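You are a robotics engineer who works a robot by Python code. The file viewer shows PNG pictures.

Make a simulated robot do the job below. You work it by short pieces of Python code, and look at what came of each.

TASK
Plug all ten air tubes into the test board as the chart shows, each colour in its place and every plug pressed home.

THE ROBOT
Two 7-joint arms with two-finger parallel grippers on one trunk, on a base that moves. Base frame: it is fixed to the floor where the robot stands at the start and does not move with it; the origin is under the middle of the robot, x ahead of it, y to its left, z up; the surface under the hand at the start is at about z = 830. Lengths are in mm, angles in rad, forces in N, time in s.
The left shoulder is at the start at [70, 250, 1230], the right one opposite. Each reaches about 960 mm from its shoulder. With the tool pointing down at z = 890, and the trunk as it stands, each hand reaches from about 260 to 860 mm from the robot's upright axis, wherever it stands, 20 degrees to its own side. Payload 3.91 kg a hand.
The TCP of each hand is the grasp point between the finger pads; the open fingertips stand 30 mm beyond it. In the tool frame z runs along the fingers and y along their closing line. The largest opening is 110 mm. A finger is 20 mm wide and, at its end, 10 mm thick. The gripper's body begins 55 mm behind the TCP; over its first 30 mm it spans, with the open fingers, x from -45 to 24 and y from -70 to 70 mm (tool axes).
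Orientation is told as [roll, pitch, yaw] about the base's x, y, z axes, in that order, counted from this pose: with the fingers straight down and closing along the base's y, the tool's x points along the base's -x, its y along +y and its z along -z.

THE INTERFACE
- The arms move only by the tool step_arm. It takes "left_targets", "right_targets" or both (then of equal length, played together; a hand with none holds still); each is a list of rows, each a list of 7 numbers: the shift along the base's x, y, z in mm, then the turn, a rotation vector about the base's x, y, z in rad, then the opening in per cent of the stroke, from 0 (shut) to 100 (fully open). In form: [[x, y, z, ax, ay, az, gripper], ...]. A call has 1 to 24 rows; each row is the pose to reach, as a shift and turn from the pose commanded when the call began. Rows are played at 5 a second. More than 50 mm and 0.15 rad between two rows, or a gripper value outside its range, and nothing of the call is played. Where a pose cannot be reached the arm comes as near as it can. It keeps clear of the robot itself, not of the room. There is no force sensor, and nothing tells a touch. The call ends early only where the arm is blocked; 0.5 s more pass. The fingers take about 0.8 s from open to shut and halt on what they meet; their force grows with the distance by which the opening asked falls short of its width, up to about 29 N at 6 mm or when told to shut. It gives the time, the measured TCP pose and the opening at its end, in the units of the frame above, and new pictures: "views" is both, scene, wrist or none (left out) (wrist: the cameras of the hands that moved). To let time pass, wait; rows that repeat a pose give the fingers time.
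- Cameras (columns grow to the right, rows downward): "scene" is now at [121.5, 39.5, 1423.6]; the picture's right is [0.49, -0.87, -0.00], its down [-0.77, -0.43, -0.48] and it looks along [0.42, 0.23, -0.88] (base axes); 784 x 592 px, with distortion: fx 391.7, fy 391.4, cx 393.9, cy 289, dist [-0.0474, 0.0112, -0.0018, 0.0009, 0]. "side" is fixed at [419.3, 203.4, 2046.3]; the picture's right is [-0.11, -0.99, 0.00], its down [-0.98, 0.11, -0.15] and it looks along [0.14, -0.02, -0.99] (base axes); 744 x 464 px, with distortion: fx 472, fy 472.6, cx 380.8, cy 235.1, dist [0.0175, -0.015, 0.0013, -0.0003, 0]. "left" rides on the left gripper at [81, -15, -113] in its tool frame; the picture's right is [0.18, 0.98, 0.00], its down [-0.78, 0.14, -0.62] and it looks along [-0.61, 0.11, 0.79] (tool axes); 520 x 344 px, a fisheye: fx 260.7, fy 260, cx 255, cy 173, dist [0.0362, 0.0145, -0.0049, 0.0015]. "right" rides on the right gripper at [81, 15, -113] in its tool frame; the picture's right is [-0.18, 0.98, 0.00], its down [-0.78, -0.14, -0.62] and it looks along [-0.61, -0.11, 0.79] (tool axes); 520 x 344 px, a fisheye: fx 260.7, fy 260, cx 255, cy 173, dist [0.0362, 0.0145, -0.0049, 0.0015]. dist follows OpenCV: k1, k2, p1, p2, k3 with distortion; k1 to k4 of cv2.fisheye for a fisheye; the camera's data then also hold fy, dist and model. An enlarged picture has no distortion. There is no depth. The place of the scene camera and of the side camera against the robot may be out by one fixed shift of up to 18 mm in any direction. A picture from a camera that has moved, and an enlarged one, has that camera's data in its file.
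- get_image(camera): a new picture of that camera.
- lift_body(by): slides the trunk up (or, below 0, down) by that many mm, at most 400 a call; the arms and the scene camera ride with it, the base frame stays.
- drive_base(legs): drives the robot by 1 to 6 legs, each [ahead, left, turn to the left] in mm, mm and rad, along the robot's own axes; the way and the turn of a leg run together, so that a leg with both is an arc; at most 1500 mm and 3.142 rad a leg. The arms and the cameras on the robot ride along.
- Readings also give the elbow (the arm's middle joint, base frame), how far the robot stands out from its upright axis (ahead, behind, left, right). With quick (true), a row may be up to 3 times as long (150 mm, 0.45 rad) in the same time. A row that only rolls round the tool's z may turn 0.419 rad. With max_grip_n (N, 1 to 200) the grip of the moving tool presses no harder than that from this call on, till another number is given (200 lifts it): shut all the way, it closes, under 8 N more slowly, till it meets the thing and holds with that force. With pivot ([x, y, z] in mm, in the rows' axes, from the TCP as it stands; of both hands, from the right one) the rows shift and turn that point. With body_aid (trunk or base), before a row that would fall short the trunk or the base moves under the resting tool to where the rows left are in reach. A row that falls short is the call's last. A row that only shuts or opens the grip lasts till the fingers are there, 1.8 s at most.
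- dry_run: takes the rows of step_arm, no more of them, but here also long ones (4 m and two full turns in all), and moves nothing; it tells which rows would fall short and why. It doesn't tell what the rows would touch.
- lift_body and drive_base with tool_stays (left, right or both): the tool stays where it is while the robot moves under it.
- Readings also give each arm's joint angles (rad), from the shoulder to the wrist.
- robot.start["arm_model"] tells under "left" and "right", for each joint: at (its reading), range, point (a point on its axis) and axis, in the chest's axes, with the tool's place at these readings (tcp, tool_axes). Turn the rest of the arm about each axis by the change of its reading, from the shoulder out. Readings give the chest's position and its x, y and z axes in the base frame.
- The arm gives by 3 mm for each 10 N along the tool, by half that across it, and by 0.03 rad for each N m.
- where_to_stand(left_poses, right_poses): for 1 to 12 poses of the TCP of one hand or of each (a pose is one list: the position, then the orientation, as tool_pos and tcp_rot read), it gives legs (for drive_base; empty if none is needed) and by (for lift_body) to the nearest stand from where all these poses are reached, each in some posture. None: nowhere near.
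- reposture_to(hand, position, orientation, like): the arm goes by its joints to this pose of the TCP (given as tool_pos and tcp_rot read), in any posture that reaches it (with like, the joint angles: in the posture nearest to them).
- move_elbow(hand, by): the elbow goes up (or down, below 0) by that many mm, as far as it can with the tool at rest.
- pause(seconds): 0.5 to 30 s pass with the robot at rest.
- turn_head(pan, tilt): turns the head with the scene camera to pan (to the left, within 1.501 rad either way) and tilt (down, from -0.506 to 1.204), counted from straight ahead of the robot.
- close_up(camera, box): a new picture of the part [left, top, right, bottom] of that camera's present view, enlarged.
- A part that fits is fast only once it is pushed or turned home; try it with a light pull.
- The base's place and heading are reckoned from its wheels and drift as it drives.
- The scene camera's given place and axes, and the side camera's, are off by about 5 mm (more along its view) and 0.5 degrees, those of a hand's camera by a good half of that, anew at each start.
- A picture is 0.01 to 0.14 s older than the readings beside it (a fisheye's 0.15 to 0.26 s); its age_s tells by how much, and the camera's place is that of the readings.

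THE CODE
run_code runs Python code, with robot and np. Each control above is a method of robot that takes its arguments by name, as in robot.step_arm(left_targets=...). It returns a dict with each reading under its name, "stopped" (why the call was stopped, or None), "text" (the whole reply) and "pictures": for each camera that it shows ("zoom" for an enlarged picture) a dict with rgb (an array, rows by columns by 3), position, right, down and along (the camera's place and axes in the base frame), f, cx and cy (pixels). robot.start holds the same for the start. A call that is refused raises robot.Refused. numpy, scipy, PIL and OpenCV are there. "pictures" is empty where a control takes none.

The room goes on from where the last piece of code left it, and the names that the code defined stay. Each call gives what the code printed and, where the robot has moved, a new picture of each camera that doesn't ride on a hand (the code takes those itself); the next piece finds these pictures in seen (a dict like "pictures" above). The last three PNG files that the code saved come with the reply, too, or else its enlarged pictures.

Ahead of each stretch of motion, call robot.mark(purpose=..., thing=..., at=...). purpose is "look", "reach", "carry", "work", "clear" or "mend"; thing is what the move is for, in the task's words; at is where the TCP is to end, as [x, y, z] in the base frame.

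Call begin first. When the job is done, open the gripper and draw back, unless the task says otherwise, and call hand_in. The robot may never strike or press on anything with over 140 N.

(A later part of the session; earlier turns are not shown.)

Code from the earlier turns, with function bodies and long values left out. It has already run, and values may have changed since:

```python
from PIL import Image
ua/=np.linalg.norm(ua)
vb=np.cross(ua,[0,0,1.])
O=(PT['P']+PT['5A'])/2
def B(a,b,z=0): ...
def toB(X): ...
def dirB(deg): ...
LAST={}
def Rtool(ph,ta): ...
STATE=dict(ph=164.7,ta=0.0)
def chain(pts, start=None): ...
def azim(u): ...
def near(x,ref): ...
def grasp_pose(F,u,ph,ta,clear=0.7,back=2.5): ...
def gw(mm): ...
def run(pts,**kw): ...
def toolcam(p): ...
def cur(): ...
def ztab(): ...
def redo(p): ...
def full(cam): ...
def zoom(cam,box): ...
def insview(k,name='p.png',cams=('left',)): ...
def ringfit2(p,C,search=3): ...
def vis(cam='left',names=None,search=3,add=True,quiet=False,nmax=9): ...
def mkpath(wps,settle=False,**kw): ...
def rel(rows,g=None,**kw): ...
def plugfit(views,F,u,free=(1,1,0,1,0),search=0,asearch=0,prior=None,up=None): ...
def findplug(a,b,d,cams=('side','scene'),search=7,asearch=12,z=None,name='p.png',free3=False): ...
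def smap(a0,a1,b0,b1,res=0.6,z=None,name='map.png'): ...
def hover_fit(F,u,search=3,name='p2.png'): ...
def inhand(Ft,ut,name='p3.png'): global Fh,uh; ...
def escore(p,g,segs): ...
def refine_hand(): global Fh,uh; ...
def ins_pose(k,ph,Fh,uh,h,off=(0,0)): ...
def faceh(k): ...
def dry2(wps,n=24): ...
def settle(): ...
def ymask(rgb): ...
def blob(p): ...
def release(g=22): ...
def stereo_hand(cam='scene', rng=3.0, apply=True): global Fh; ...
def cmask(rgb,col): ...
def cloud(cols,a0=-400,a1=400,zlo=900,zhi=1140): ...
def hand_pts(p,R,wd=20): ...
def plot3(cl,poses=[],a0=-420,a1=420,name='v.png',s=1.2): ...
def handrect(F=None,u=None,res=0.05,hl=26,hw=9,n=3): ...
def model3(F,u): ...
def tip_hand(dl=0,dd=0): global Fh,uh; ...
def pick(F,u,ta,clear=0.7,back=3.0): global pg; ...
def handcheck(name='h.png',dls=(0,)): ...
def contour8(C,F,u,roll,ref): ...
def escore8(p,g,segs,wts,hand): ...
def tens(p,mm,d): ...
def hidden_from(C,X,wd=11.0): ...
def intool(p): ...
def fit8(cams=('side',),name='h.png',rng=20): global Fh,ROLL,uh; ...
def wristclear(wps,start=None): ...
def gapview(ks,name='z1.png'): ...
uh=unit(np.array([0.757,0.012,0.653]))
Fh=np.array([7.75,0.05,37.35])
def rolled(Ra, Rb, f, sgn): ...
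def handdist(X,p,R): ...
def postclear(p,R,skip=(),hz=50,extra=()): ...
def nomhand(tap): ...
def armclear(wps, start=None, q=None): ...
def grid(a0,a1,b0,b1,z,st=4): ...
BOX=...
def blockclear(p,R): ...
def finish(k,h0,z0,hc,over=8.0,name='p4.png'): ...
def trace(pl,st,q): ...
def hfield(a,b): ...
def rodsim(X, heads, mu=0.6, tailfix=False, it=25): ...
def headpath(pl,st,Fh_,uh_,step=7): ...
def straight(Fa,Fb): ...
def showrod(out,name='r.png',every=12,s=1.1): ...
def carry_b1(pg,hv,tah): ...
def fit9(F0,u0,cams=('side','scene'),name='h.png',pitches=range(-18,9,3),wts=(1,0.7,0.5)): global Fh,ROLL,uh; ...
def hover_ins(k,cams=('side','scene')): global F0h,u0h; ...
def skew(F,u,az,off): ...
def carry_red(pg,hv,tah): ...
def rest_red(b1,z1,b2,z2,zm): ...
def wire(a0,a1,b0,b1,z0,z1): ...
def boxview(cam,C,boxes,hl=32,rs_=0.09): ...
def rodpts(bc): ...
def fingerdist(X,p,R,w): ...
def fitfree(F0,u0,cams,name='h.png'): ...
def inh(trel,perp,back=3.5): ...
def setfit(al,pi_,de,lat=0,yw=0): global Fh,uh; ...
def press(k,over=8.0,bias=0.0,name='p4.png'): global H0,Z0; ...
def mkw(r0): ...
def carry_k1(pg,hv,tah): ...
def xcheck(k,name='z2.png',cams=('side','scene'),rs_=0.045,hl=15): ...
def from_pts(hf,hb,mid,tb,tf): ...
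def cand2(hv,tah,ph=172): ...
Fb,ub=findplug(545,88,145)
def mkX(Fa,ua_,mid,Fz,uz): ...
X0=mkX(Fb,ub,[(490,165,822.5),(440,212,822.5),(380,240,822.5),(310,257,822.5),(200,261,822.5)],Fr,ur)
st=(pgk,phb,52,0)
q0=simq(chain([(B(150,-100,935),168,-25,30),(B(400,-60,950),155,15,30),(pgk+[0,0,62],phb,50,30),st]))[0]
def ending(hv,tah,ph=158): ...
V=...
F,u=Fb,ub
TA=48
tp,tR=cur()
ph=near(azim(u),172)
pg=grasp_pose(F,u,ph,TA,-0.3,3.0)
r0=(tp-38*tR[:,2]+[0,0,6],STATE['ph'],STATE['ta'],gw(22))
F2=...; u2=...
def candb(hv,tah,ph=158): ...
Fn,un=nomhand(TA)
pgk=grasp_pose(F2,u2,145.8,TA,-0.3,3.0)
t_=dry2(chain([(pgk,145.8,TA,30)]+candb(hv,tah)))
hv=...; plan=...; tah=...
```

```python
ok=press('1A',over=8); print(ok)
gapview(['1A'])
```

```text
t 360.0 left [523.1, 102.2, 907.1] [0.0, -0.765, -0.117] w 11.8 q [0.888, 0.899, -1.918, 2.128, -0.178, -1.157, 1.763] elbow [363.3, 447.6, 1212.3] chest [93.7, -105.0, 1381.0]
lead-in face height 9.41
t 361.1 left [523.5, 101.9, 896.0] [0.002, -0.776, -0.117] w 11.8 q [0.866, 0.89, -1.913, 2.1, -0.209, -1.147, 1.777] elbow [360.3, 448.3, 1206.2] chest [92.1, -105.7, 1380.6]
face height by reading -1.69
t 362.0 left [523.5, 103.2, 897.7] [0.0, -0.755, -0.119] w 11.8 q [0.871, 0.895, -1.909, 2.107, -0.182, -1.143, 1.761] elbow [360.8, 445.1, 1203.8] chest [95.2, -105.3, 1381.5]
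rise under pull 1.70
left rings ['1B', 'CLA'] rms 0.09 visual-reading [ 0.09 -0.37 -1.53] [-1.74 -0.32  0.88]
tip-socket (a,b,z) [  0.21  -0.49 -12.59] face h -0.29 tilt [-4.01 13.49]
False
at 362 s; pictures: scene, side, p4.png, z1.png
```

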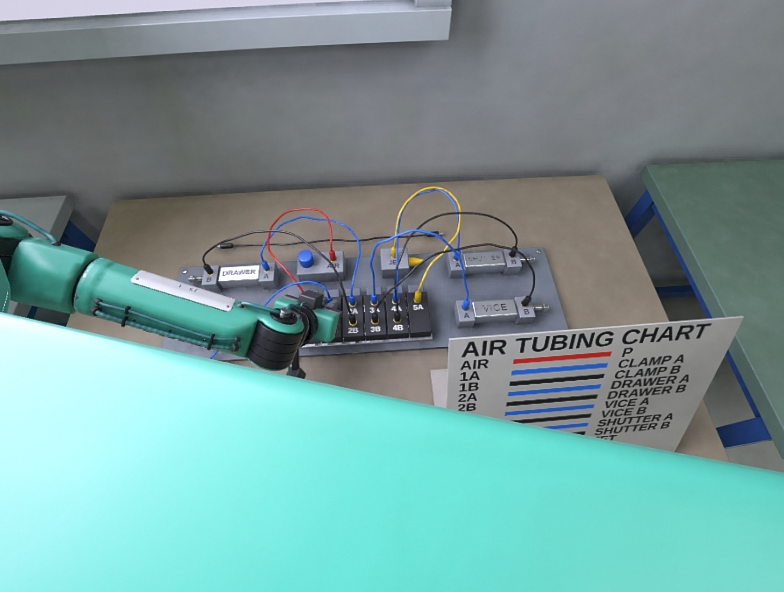

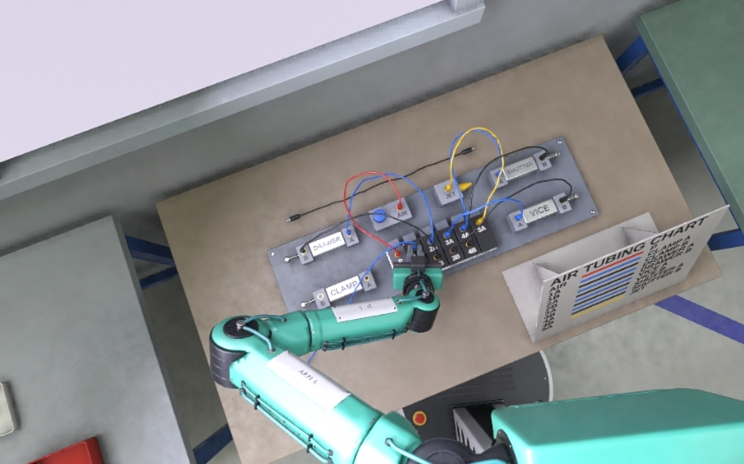

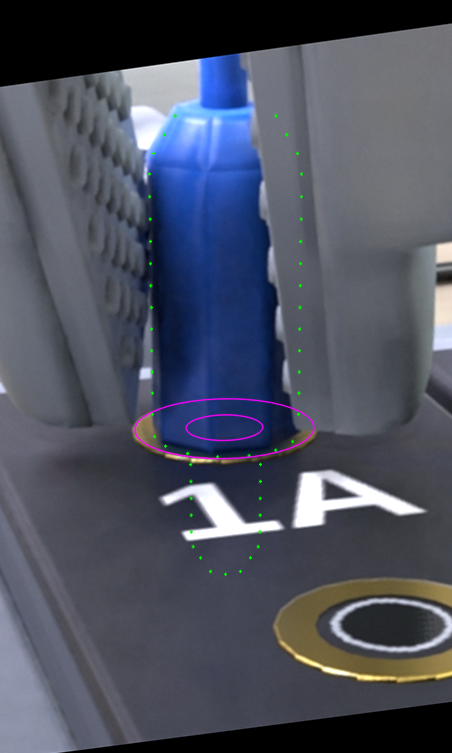

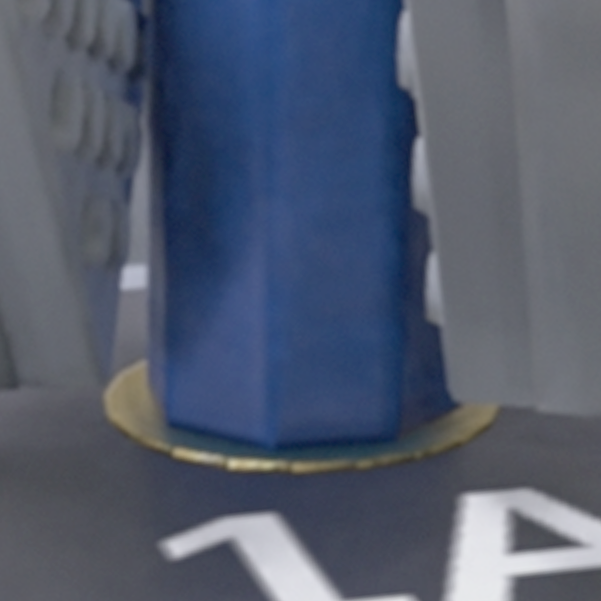

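```python
r0=release(22); settle(); vis(add=False); gapview(['1A'])
smap(300,560,-280,-60,0.3,name='p.png')
```

```text
t 362.8 left [524.3, 102.2, 897.9] [0.006, -0.762, -0.122] w 21.4 q [0.871, 0.895, -1.909, 2.11, -0.187, -1.148, 1.761] elbow [356.8, 445.4, 1207.3] chest [94.8, -105.4, 1381.8]
left rings ['1B', 'CLA'] rms 0.05 visual-reading [-1.    0.31  0.25] [-1.62 -0.02  0.52]
at 363 s; pictures: scene, side, z1.png, p.png
```

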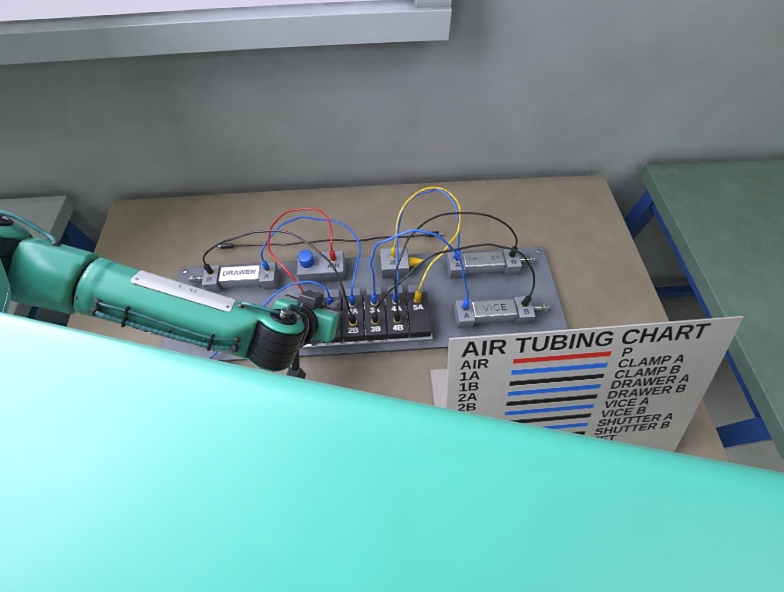

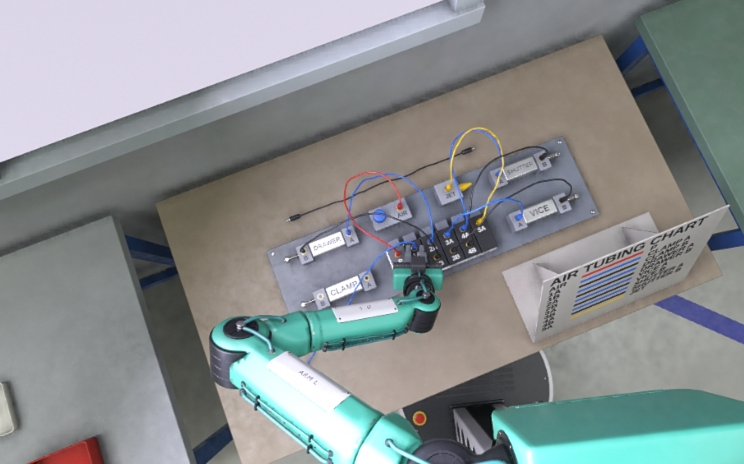

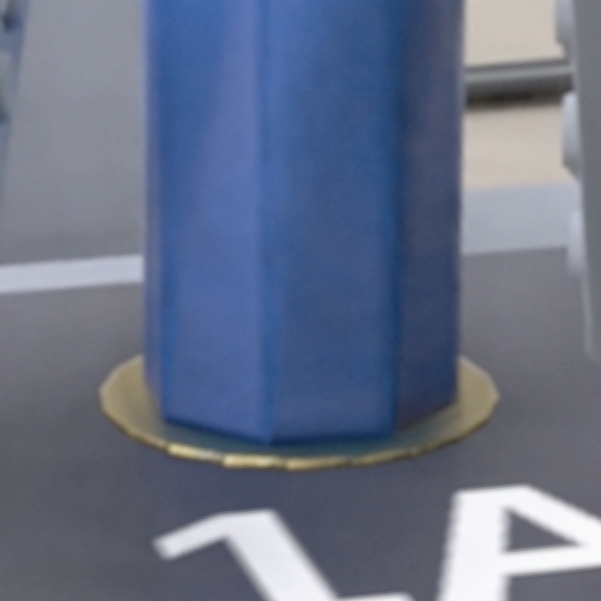

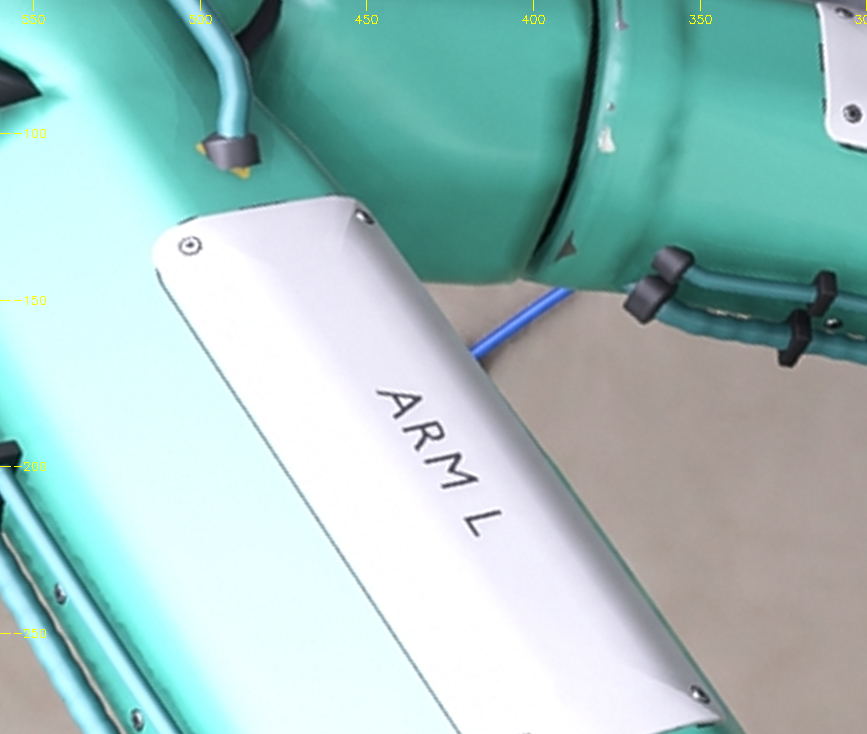

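```python
F=B(441.5,-182.3,ztab()+6); u=dirB(123); TA=52
tp,tR=cur(); ph=123; pg=grasp_pose(F,u,ph,TA,-0.3,3.0); print(blockclear(pg,Rtool(ph,TA)))
plan=[r0,(B(160,-130,935),154,-24,gw(26)),(B(330,-160,940),135,22,gw(30)),(pg+[0,0,62]-14*ua,ph,TA-2,gw(32)),(pg+[0,0,26],ph,TA,gw(32))]
q=trace(plan+[(pg,ph,TA,30)],(tp,STATE['ph'],STATE['ta'],gw(22)),LAST['left_joint angles']); t_=dry2(chain(plan+[(pg,ph,TA,30)])); print(t_)
if 'every row' in t_:
    robot.mark(purpose='reach',thing='free plug of the blue tube from 1A',at=list(map(float,pg)))
    ok=run(plan,settle=True)
    if ok: F2,u2,s=hover_fit(F,u,search=8)
```

```text
[(20.4, 'clamp'), (41.0, 'clrod'), (116.6, 'drawer')]
[ 83. -45. 931.] 158 -44 q [ 0.88  0.95 -1.91  2.23 -0.18 -1.2   1.74] margin 0.29 j4 worst 0 elbow [ 464.  -97. 1220.] wrist [ 132. -166. 1069.]
[ 160. -130.  935.] 154 -24 q [ 0.94  1.16 -2.03  2.4   0.1  -1.11  1.54] margin 0.11 j4 worst 0 elbow [ 520. -134. 1271.] wrist [ 194. -199. 1109.]
[ 330. -160.  940.] 135 22 q [ 1.21  1.39 -2.13  2.24  1.07 -1.28  0.49] margin 0.11 j4 worst 0 elbow [ 565. -181. 1342.] wrist [ 280. -110. 1116.]
[ 400. -164.  909.] 123 50 q [ 1.1   1.2  -2.15  1.99  1.14 -1.61  0.31] margin 0.30 j4 worst 0 elbow [ 527. -132. 1301.] wrist [ 278.  -85. 1031.]
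[ 414. -164.  873.] 123 52 q [ 1.02  1.14 -2.15  1.88  1.14 -1.56  0.29] margin 0.41 j3 worst 0 elbow [ 515. -124. 1280.] wrist [288. -83. 990.]
[ 414. -164.  847.] 123 52 q [ 0.97  1.1  -2.14  1.81  1.13 -1.52  0.29] margin 0.42 j3 worst 0 elbow [ 504. -118. 1263.] wrist [288. -83. 964.]
every row is in reach
err [1.52 0.36 0.5 ] [-4.09  5.58  3.99]
t 367.5 left [297.2, 393.0, 873.1] [-0.011, 0.909, -0.733] w 31.8 q [1.03, 1.154, -2.149, 1.892, 1.136, -1.569, 0.293] elbow [309.4, 503.4, 1281.7] chest [94.0, -104.4, 1379.2]
left rings [] rms 0.00 visual-reading [ 0.24 -0.09  0.34] [-0.4  -0.48  0.71]
hand cam plug [ 440.54 -182.14  826.55] dir 122.9 score 0.69 moved [ 0.4  -0.88  0.  ]
at 368 s; pictures: scene, side, p2.png
```

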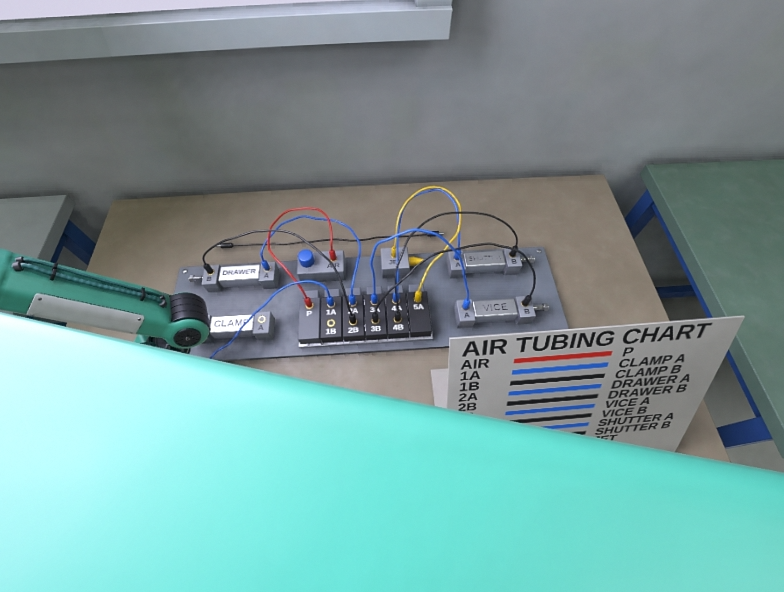

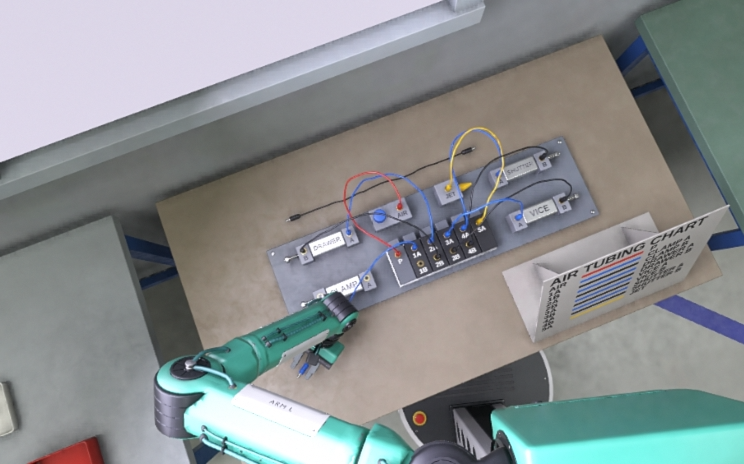

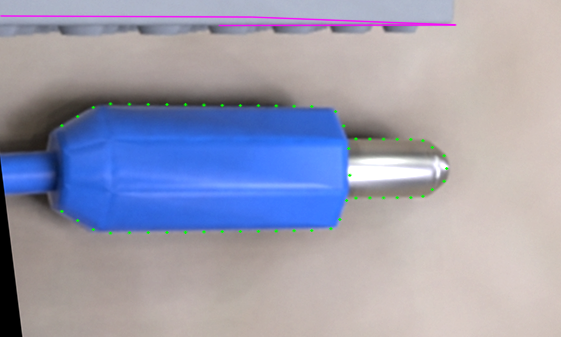

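```python
X0=from_pts(toB(F2),toB(F2-28*u2),[(380,-143,824),(300,-92,845),(230,-42,895),(170,-5,945),(120,8,962),(85,6,945),(69,1,915)],(66,0,892.5),(66,0,864.5))
X0=rodsim(X0,[(X0[0],X0[1])]*8,tailfix=True)[-1]
Fn,un=nomhand(52); pgk=grasp_pose(F2,u2,122.9,52,-0.3,3.0); st=(pgk,122.9,52,0)
PH=165; hv,tah=ins_pose('CLA',PH,Fn,un,17); print(toB(hv),postclear(hv,Rtool(PH,tah)))
def candc(hv,tah,ph=PH): return [(B(402,-152,895),128,44,0),(B(365,-120,945),145,12,0),(B(290,-85,950),160,-22,0),(hv+[0,0,18]-8*vb+14*ua,ph,tah,0),(hv,ph,tah,0)]
cand=candc(hv,tah); out=rodsim(X0,headpath(cand,st,Fn,un),tailfix=True); showrod(out,every=6)
q=trace(cand,st,LAST['left_joint angles'])
path=mkpath([(st[0],Rtool(st[1],st[2]),0)]+chain(cand,start=st),vmax=7,wmax=0.04,ease=(1,1))
for (p_,R_,g_),X in list(zip(path,out))[::5]:
    T=np.array([R_.T@(B(*x)-p_) for x in X[3:]]); lo=np.array([-45,-70,-190]); hi=np.array([24,70,-55]); d=np.linalg.norm(np.maximum(0,np.maximum(lo-T,T-hi)),axis=1); print(int(d.min()),end=' ')
```

```text
length 477.69572825353555
[209.47 -46.32 916.29] [(70, 'P', 2), (105, 'DRA', 2), (112, '1A', 2)]
tail face [ 66.   0. 864.] dir 0 back z 892
[ 402. -152.  895.] 128 44 q [ 1.07  1.25 -2.09  1.96  1.16 -1.5   0.29] margin 0.44 j3 worst 0 elbow [ 538. -146. 1304.] wrist [ 298.  -71. 1032.]
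[ 365. -120.  945.] 145 12 q [ 1.15  1.55 -1.98  2.18  1.11 -1.11  0.42] margin 0.34 j4 worst 0 elbow [ 589. -236. 1363.] wrist [ 342.  -88. 1131.]
[290. -85. 950.] 160 -22 q [ 1.07  1.55 -2.05  2.32  0.31 -0.76  1.29] margin 0.19 j4 worst 0 elbow [ 589. -236. 1360.] wrist [ 314. -152. 1126.]
[223. -54. 934.] 165 -38 q [ 0.95  1.31 -2.04  2.29 -0.19 -0.98  1.8 ] margin 0.19 j4 worst 0 elbow [ 552. -169. 1303.] wrist [ 254. -167. 1084.]
[209. -46. 916.] 165 -38 q [ 0.94  1.23 -2.03  2.23 -0.19 -1.    1.83] margin 0.25 j4 worst 0 elbow [ 538. -152. 1286.] wrist [ 240. -159. 1066.]
27 41 50 50 50 37 31 45 45 43 42
at 368 s; pictures: r.png
```

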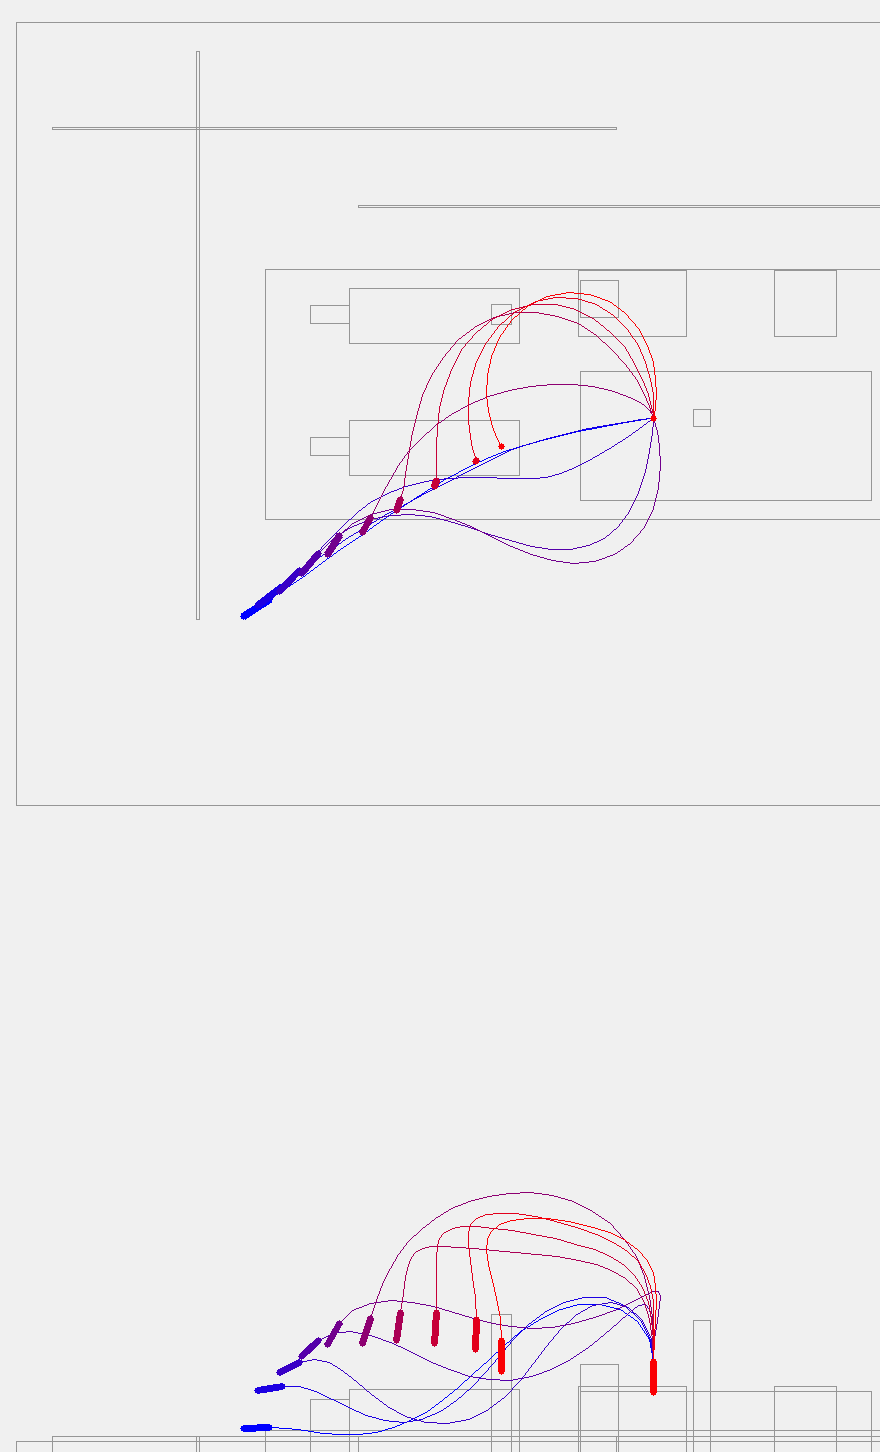

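```python
def candc(hv,tah,ph=PH): return [(B(420,-160,895),130,34,0),(B(412,-140,940),148,-2,0),(B(305,-88,948),162,-26,0),(hv+[0,0,18]-8*vb+14*ua,ph,tah,0),(hv,ph,tah,0)]
cand=candc(hv,tah); out=rodsim(X0,headpath(cand,st,Fn,un),tailfix=True); showrod(out,every=5)
q=trace(cand,st,LAST['left_joint angles'])
print('max span',max(np.linalg.norm(X[1]-X[-2]) for X in out))
```

```text
tail face [ 66.   0. 864.] dir 0 back z 892
[ 420. -160.  895.] 130 34 q [ 1.06  1.39 -2.08  2.02  1.08 -1.33  0.26] margin 0.43 j3 worst 0 elbow [ 566. -187. 1329.] wrist [ 339.  -92. 1052.]
[ 412. -140.  940.] 148 -2 q [ 1.1   1.77 -2.06  2.19  0.96 -0.75  0.37] margin 0.32 j4 worst 0 elbow [ 606. -313. 1400.] wrist [ 416. -146. 1130.]
[305. -88. 948.] 162 -26 q [ 1.14  1.58 -2.17  2.31  0.13 -0.71  1.42] margin 0.20 j4 worst 0 elbow [ 594. -250. 1366.] wrist [ 331. -167. 1119.]
[223. -54. 934.] 165 -38 q [ 1.02  1.3  -2.11  2.29 -0.2  -0.99  1.83] margin 0.20 j4 worst 0 elbow [ 550. -163. 1307.] wrist [ 254. -167. 1084.]
[209. -46. 916.] 165 -38 q [ 1.    1.22 -2.1   2.23 -0.19 -1.    1.86] margin 0.25 j4 worst 0 elbow [ 534. -145. 1291.] wrist [ 240. -159. 1066.]
max span 393.28558879746686
at 368 s; pictures: r.png
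```

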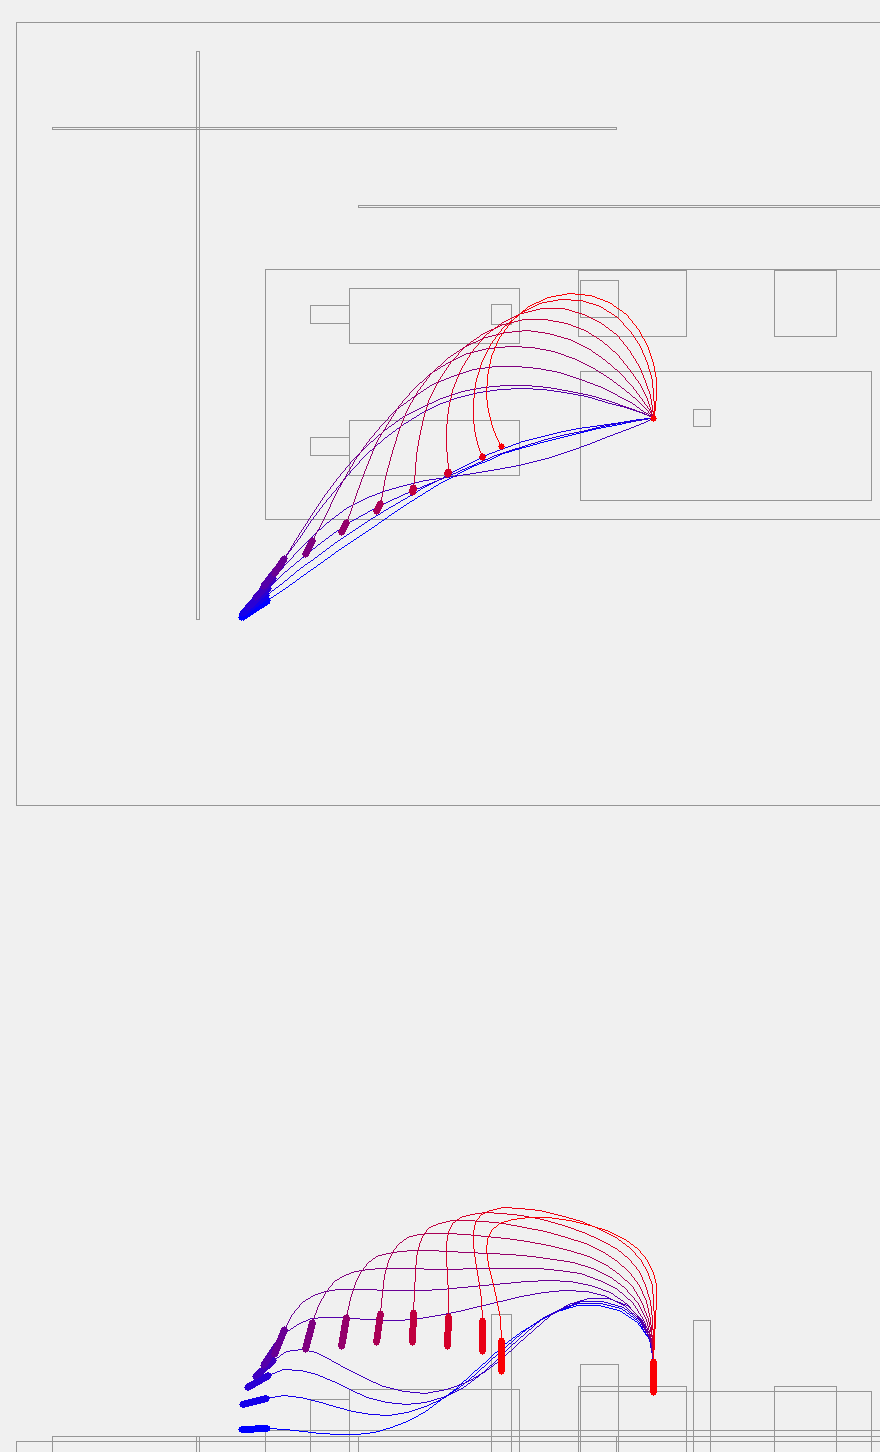

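```python
def candc(hv,tah,ph=PH): return [(B(416,-158,895),130,34,0),(B(403,-135,940),148,-2,0),(B(305,-88,948),162,-26,0),(hv+[0,0,18]-8*vb+14*ua,ph,tah,0),(hv,ph,tah,0)]
t_=dry2(chain([(pgk,122.9,52,30)]+candc(hv,tah))); print(t_)
if 'every row' in t_:
    ok=pick(F2,u2,52,clear=-0.3,back=3.0); print(ok,Fh,uh)
    if ok:
        hv,tah=ins_pose('CLA',PH,Fh,uh,17); plan=candc(hv,tah)
        robot.mark(purpose='carry',thing='blue plug to CLAMP A',at=list(map(float,hv)))
        ok=run(plan,vmax=28)
        if ok: settle(); hover_ins('CLA'); xcheck('CLA')
        smap(-100,560,-260,300,0.6,name='p.png')
```

```text
every row is in reach
err [-0.55  0.58  0.8 ] [6.61 0.07 5.48]
t 368.6 left [295.5, 392.3, 847.4] [0.008, 0.912, -0.718] w 31.8 q [0.977, 1.101, -2.147, 1.822, 1.129, -1.527, 0.311] elbow [317.4, 495.4, 1258.3] chest [93.9, -104.4, 1379.2]
t 369.4 left [294.4, 392.0, 848.2] [0.009, 0.912, -0.726] w 11.8 q [0.979, 1.101, -2.149, 1.827, 1.122, -1.531, 0.311] elbow [318.5, 495.2, 1262.2] chest [93.8, -104.4, 1379.2]
in hand [ 3.57  0.   39.49] shift 2.02 score 0.47 corner behind face 3.6
True [ 3.57  0.   39.49] [0.61 0.   0.79]
err [ 0.21 -0.44 -1.4 ] [-4.72 -3.24 -0.4 ]
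t 373.5 left [463.4, 226.0, 915.5] [-0.006, -0.662, 0.008] w 11.7 q [0.988, 1.225, -2.094, 2.241, -0.202, -1.011, 1.857] elbow [284.2, 516.3, 1289.6] chest [93.6, -104.5, 1379.2]
left rings ['CLA', 'CLB'] rms 0.15 visual-reading [ 0.02  0.46 -0.1 ] [-0.06 -0.59  0.15]
-12 along -0.3 roll 15 hand 0.506 depth -1.0 [0.58 0.45] total 1.125
-9 along -0.1 roll 17 hand 0.529 depth -1.5 [0.57 0.49] total 1.154
-6 along -0.1 roll 16 hand 0.551 depth -1.0 [0.57 0.5 ] total 1.192
-3 along -0.2 roll 16 hand 0.597 depth -0.5 [0.59 0.51] total 1.259
0 along 0.1 roll 18 hand 0.568 depth -0.5 [0.59 0.51] total 1.230
3 along 0.2 roll 16 hand 0.536 depth 0.0 [0.59 0.51] total 1.206
6 along 0.3 roll 15 hand 0.521 depth 0.0 [0.55 0.47] total 1.137
[(np.float64(1.281), -1.6, -0.1), (np.float64(1.267), -0.2, -0.2), (np.float64(1.251), 3.2, 0.1)]
along -0.15 pitch -1.6 roll 15 lat -0.17 yaw 0.7 depth -0.15 corner behind face 3.1
tip-socket (a,b,z) [ 0.22 -0.5   3.39] face h 15.69 tilt [-24.97   8.43]
at 374 s; pictures: scene, side, h.png, z2.png, p.png
```

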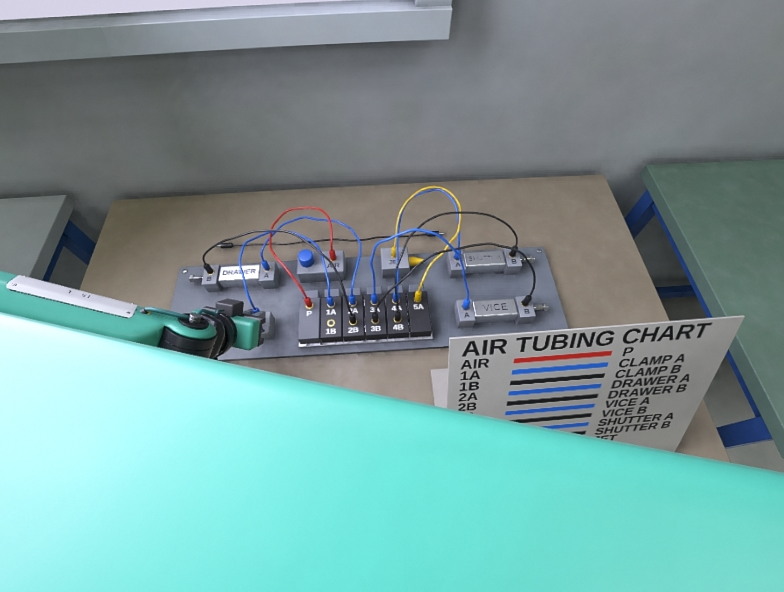

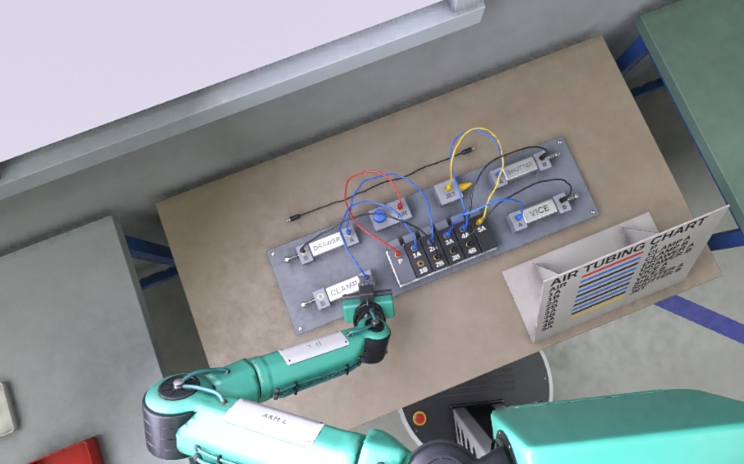

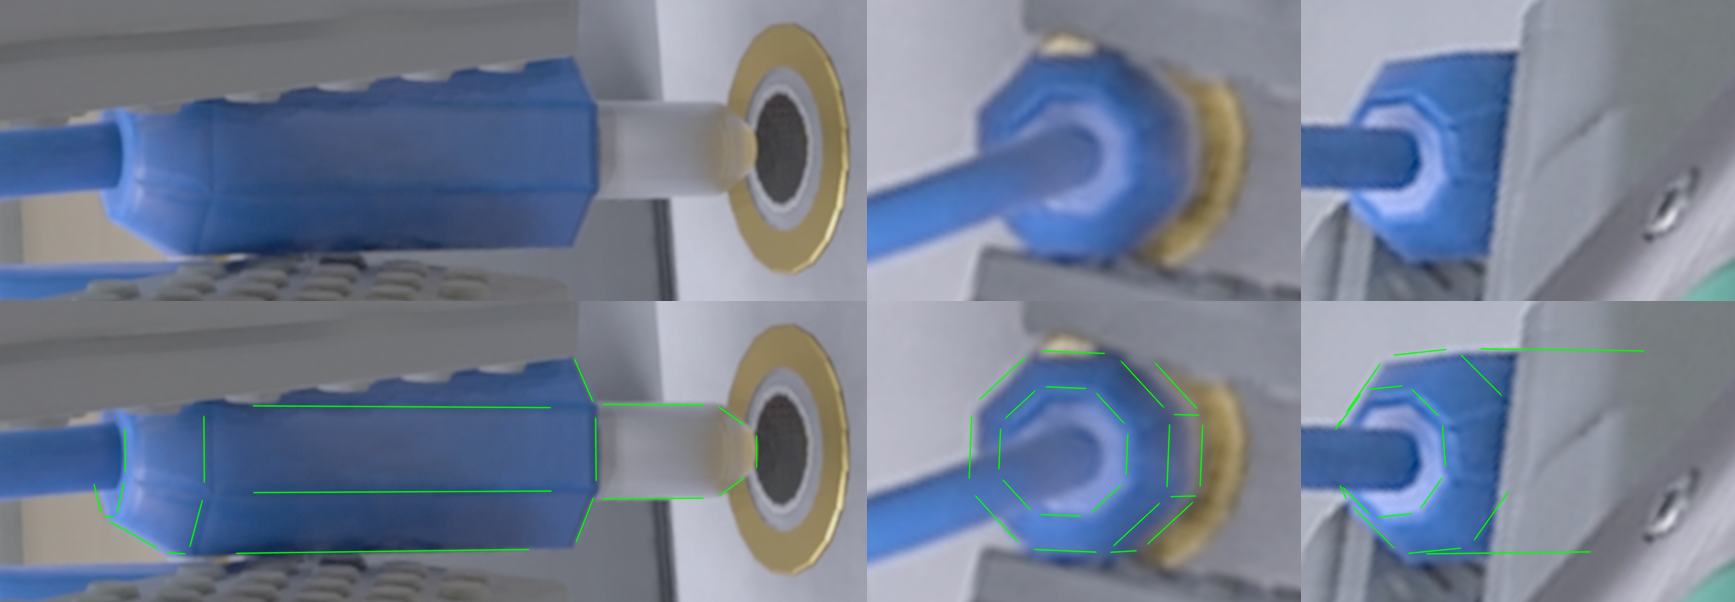

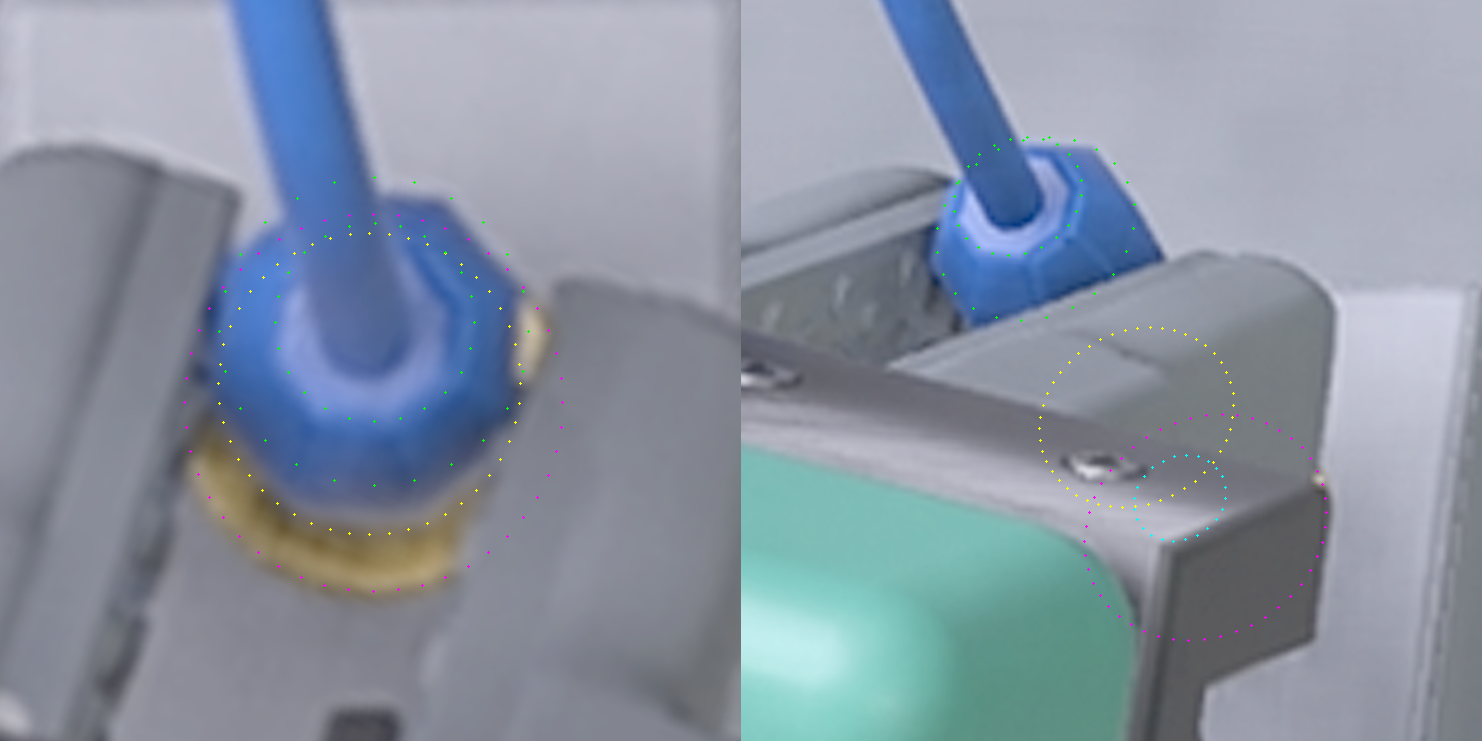

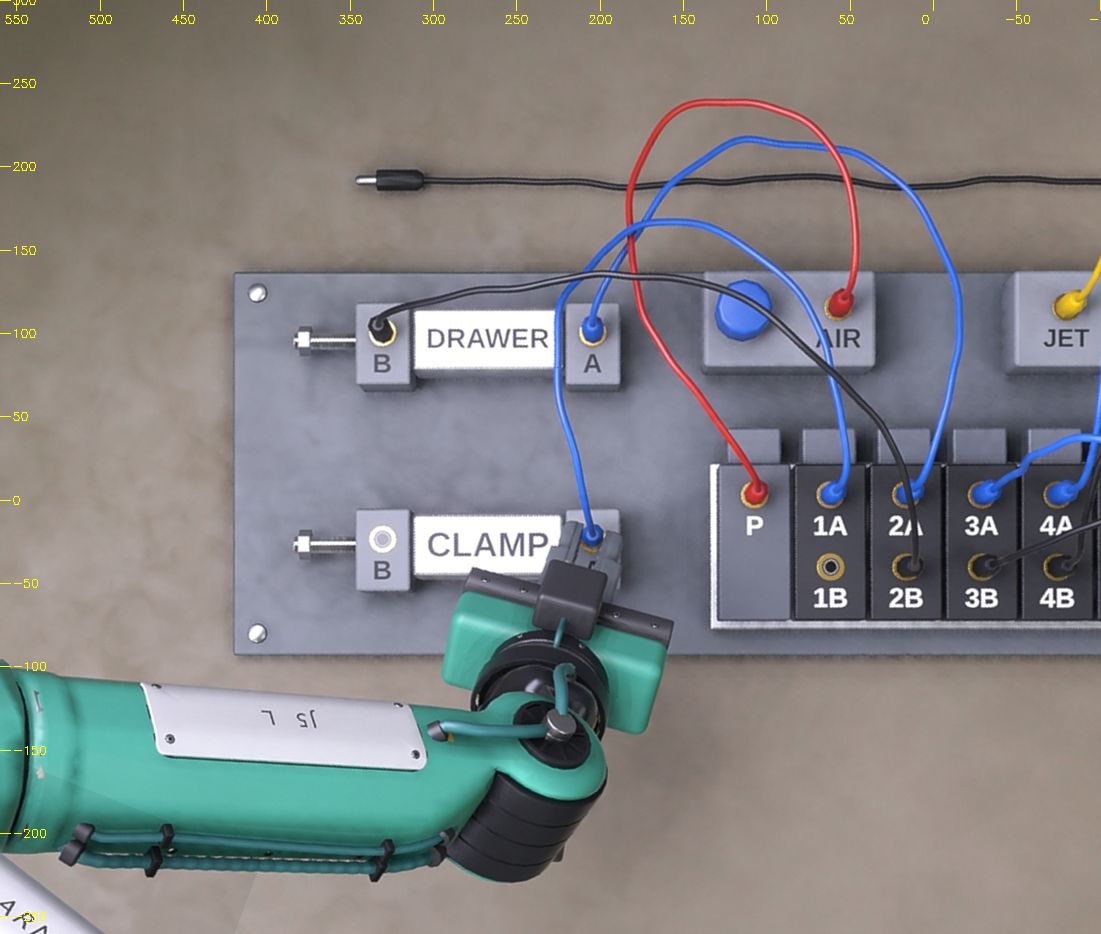

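```python
setfit(-0.1,-1.0,-0.1,-0.17,0.7); insview('CLA')
ok=press('CLA',over=8); print(ok)
gapview(['CLA'])
F,u=findplug(334,192,90)
```

```text
tip-socket (a,b,z) [ 0.15 -0.15  3.32] face h 15.62 tilt [-13.68   8.95]
t 375.1 left [464.6, 225.9, 908.8] [-0.005, -0.664, 0.004] w 11.7 q [0.974, 1.215, -2.091, 2.22, -0.215, -1.004, 1.869] elbow [283.7, 514.0, 1282.0] chest [93.1, -104.7, 1379.0]
lead-in face height 9.02
t 376.2 left [463.0, 226.6, 900.2] [-0.004, -0.677, 0.008] w 11.7 q [0.965, 1.19, -2.108, 2.192, -0.255, -1.009, 1.909] elbow [292.2, 508.5, 1277.9] chest [91.2, -104.6, 1381.6]
face height by reading 0.42
t 377.1 left [464.2, 226.0, 900.4] [-0.008, -0.655, 0.006] w 11.7 q [0.977, 1.201, -2.105, 2.203, -0.218, -0.995, 1.885] elbow [287.5, 511.2, 1284.8] chest [94.8, -104.0, 1379.9]
rise under pull 0.20
left rings ['CLB'] rms 0.02 visual-reading [-0.53  0.29  0.09] [-1.71 -0.67  1.18]
tip-socket (a,b,z) [ -0.33  -0.35 -11.64] face h 0.66 tilt [-20.57   4.11]
True
plug [333.93 191.82 826.55] above table 6.0 dir 90.4 pitch 0.0 score 0.65
at 377 s; pictures: scene, side, p4.png, z1.png, p.png
```

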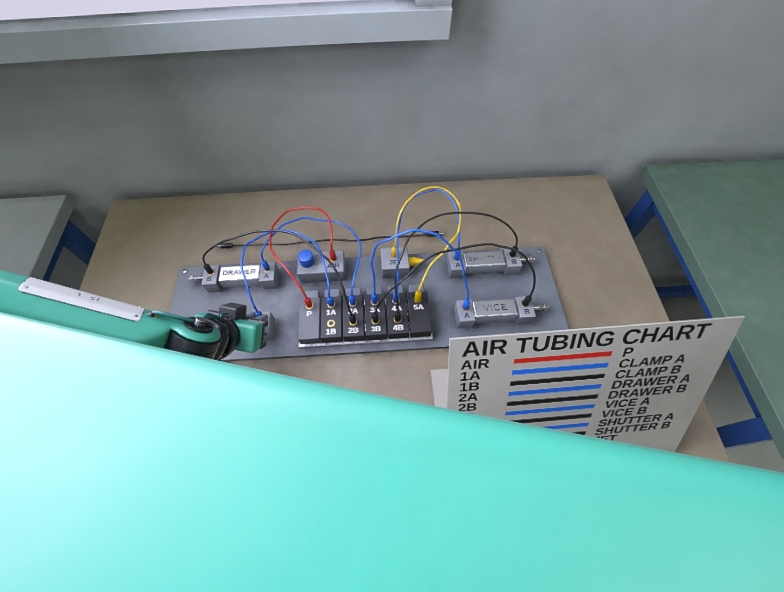

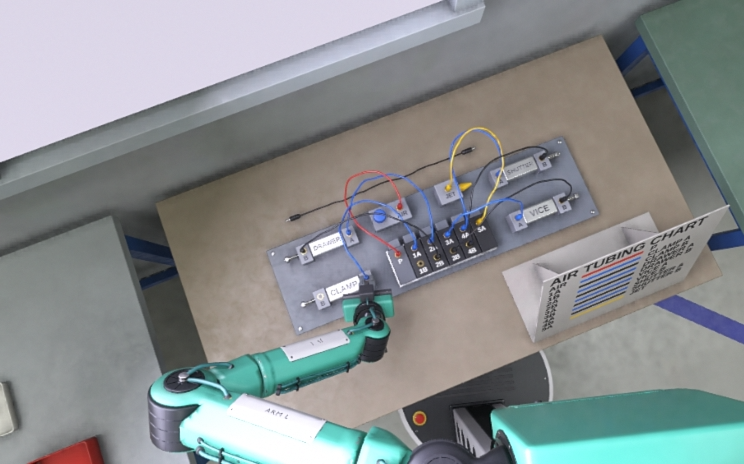

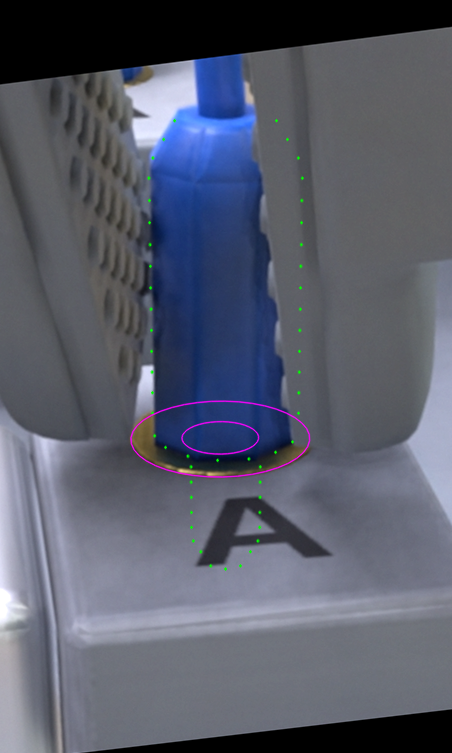

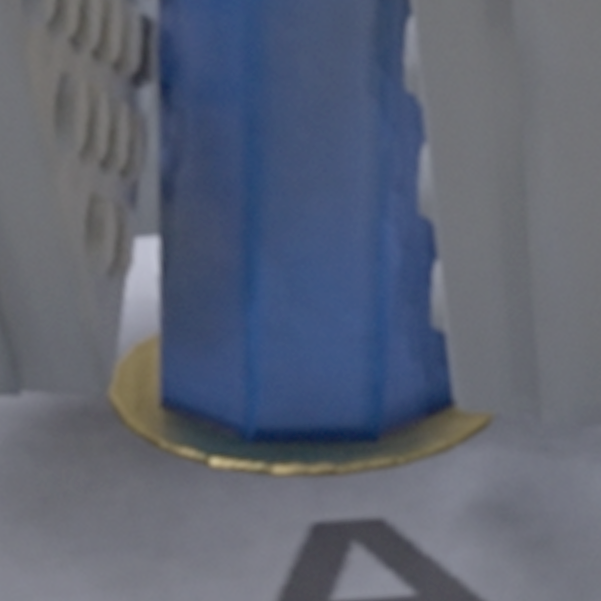

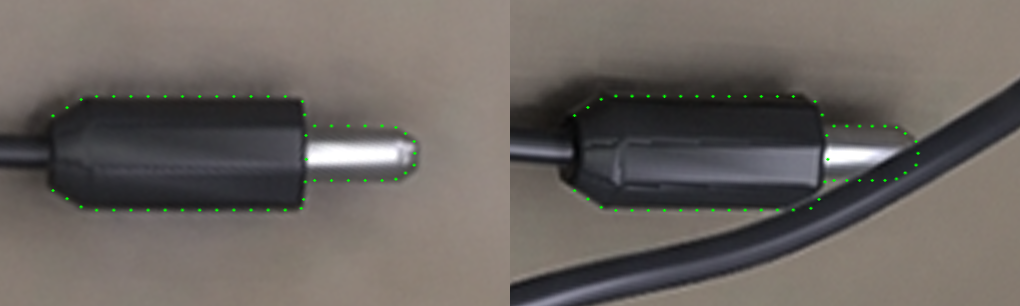

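```python
cl=cloud('rbk',a0=-50,a1=380,zlo=885,zhi=1080); print(BOX)
for k_ in cl: cl[k_]=cl[k_][((cl[k_]-O)@ua>0)&((cl[k_]-O)@vb>40)]
for ta_ in (38,42,45,48):
    p_=grasp_pose(F,u,90.4,ta_,-0.3,3.0); R_=Rtool(90.4,ta_)
    print(ta_,{k_:(np.round(handdist(P,p_,R_).min(1)).astype(int).tolist()) for k_,P in cl.items()},postclear(p_,R_),blockclear(p_,R_))
p_=grasp_pose(F,u,90.4,44,-0.3,3.0); plot3(cl,[(p_,Rtool(90.4,44))],a0=-50,a1=480,s=1.6)
```

```text
[((-24, 24), (-66, 66), (-115, -55)), ((-45, -24), (-18, 18), (-110, -62)), ((-10, 10), (-22, 22), (-20, 30)), ((-14, 14), (-32, 32), (-55, -20)), ((62, 104), (-38, 4), (-140, -100)), ((20, 70), (-30, 10), (-150, -110)), ((-42, 42), (-42, 42), (-235, -115))]
38 {'r': [29, 21, 115, 81, 108, 67, 3], 'b': [15, 34, 96, 63, 85, 58, 10], 'k': [1, 0, 47, 15, 23, 46, 15]} [(33, 'DRA', 0), (45, 'DRB', 0), (77, 'knob', 0)] [(18.8, 'drawer'), (75.2, 'drrod'), (81.6, 'air')]
42 {'r': [23, 22, 115, 80, 96, 56, 0], 'b': [10, 31, 95, 61, 76, 51, 4], 'k': [0, 0, 47, 12, 27, 52, 17]} [(31, 'DRA', 0), (48, 'DRB', 0), (67, 'knob', 0)] [(16.3, 'drawer'), (71.8, 'air'), (75.1, 'drrod')]
45 {'r': [20, 23, 115, 79, 88, 47, 0], 'b': [4, 28, 95, 60, 70, 45, 0], 'k': [0, 0, 47, 12, 31, 50, 17]} [(29, 'DRA', 0), (51, 'DRB', 0), (59, 'knob', 0)] [(15.0, 'drawer'), (64.1, 'air'), (75.0, 'drrod')]
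48 {'r': [18, 25, 115, 79, 79, 39, 0], 'b': [0, 26, 95, 60, 65, 39, 0], 'k': [0, 0, 47, 12, 36, 45, 10]} [(27, 'DRA', 0), (51, 'knob', 0), (53, 'DRB', 0)] [(14.5, 'drawer'), (56.3, 'air'), (74.9, 'drrod')]
at 377 s; pictures: v.png
```

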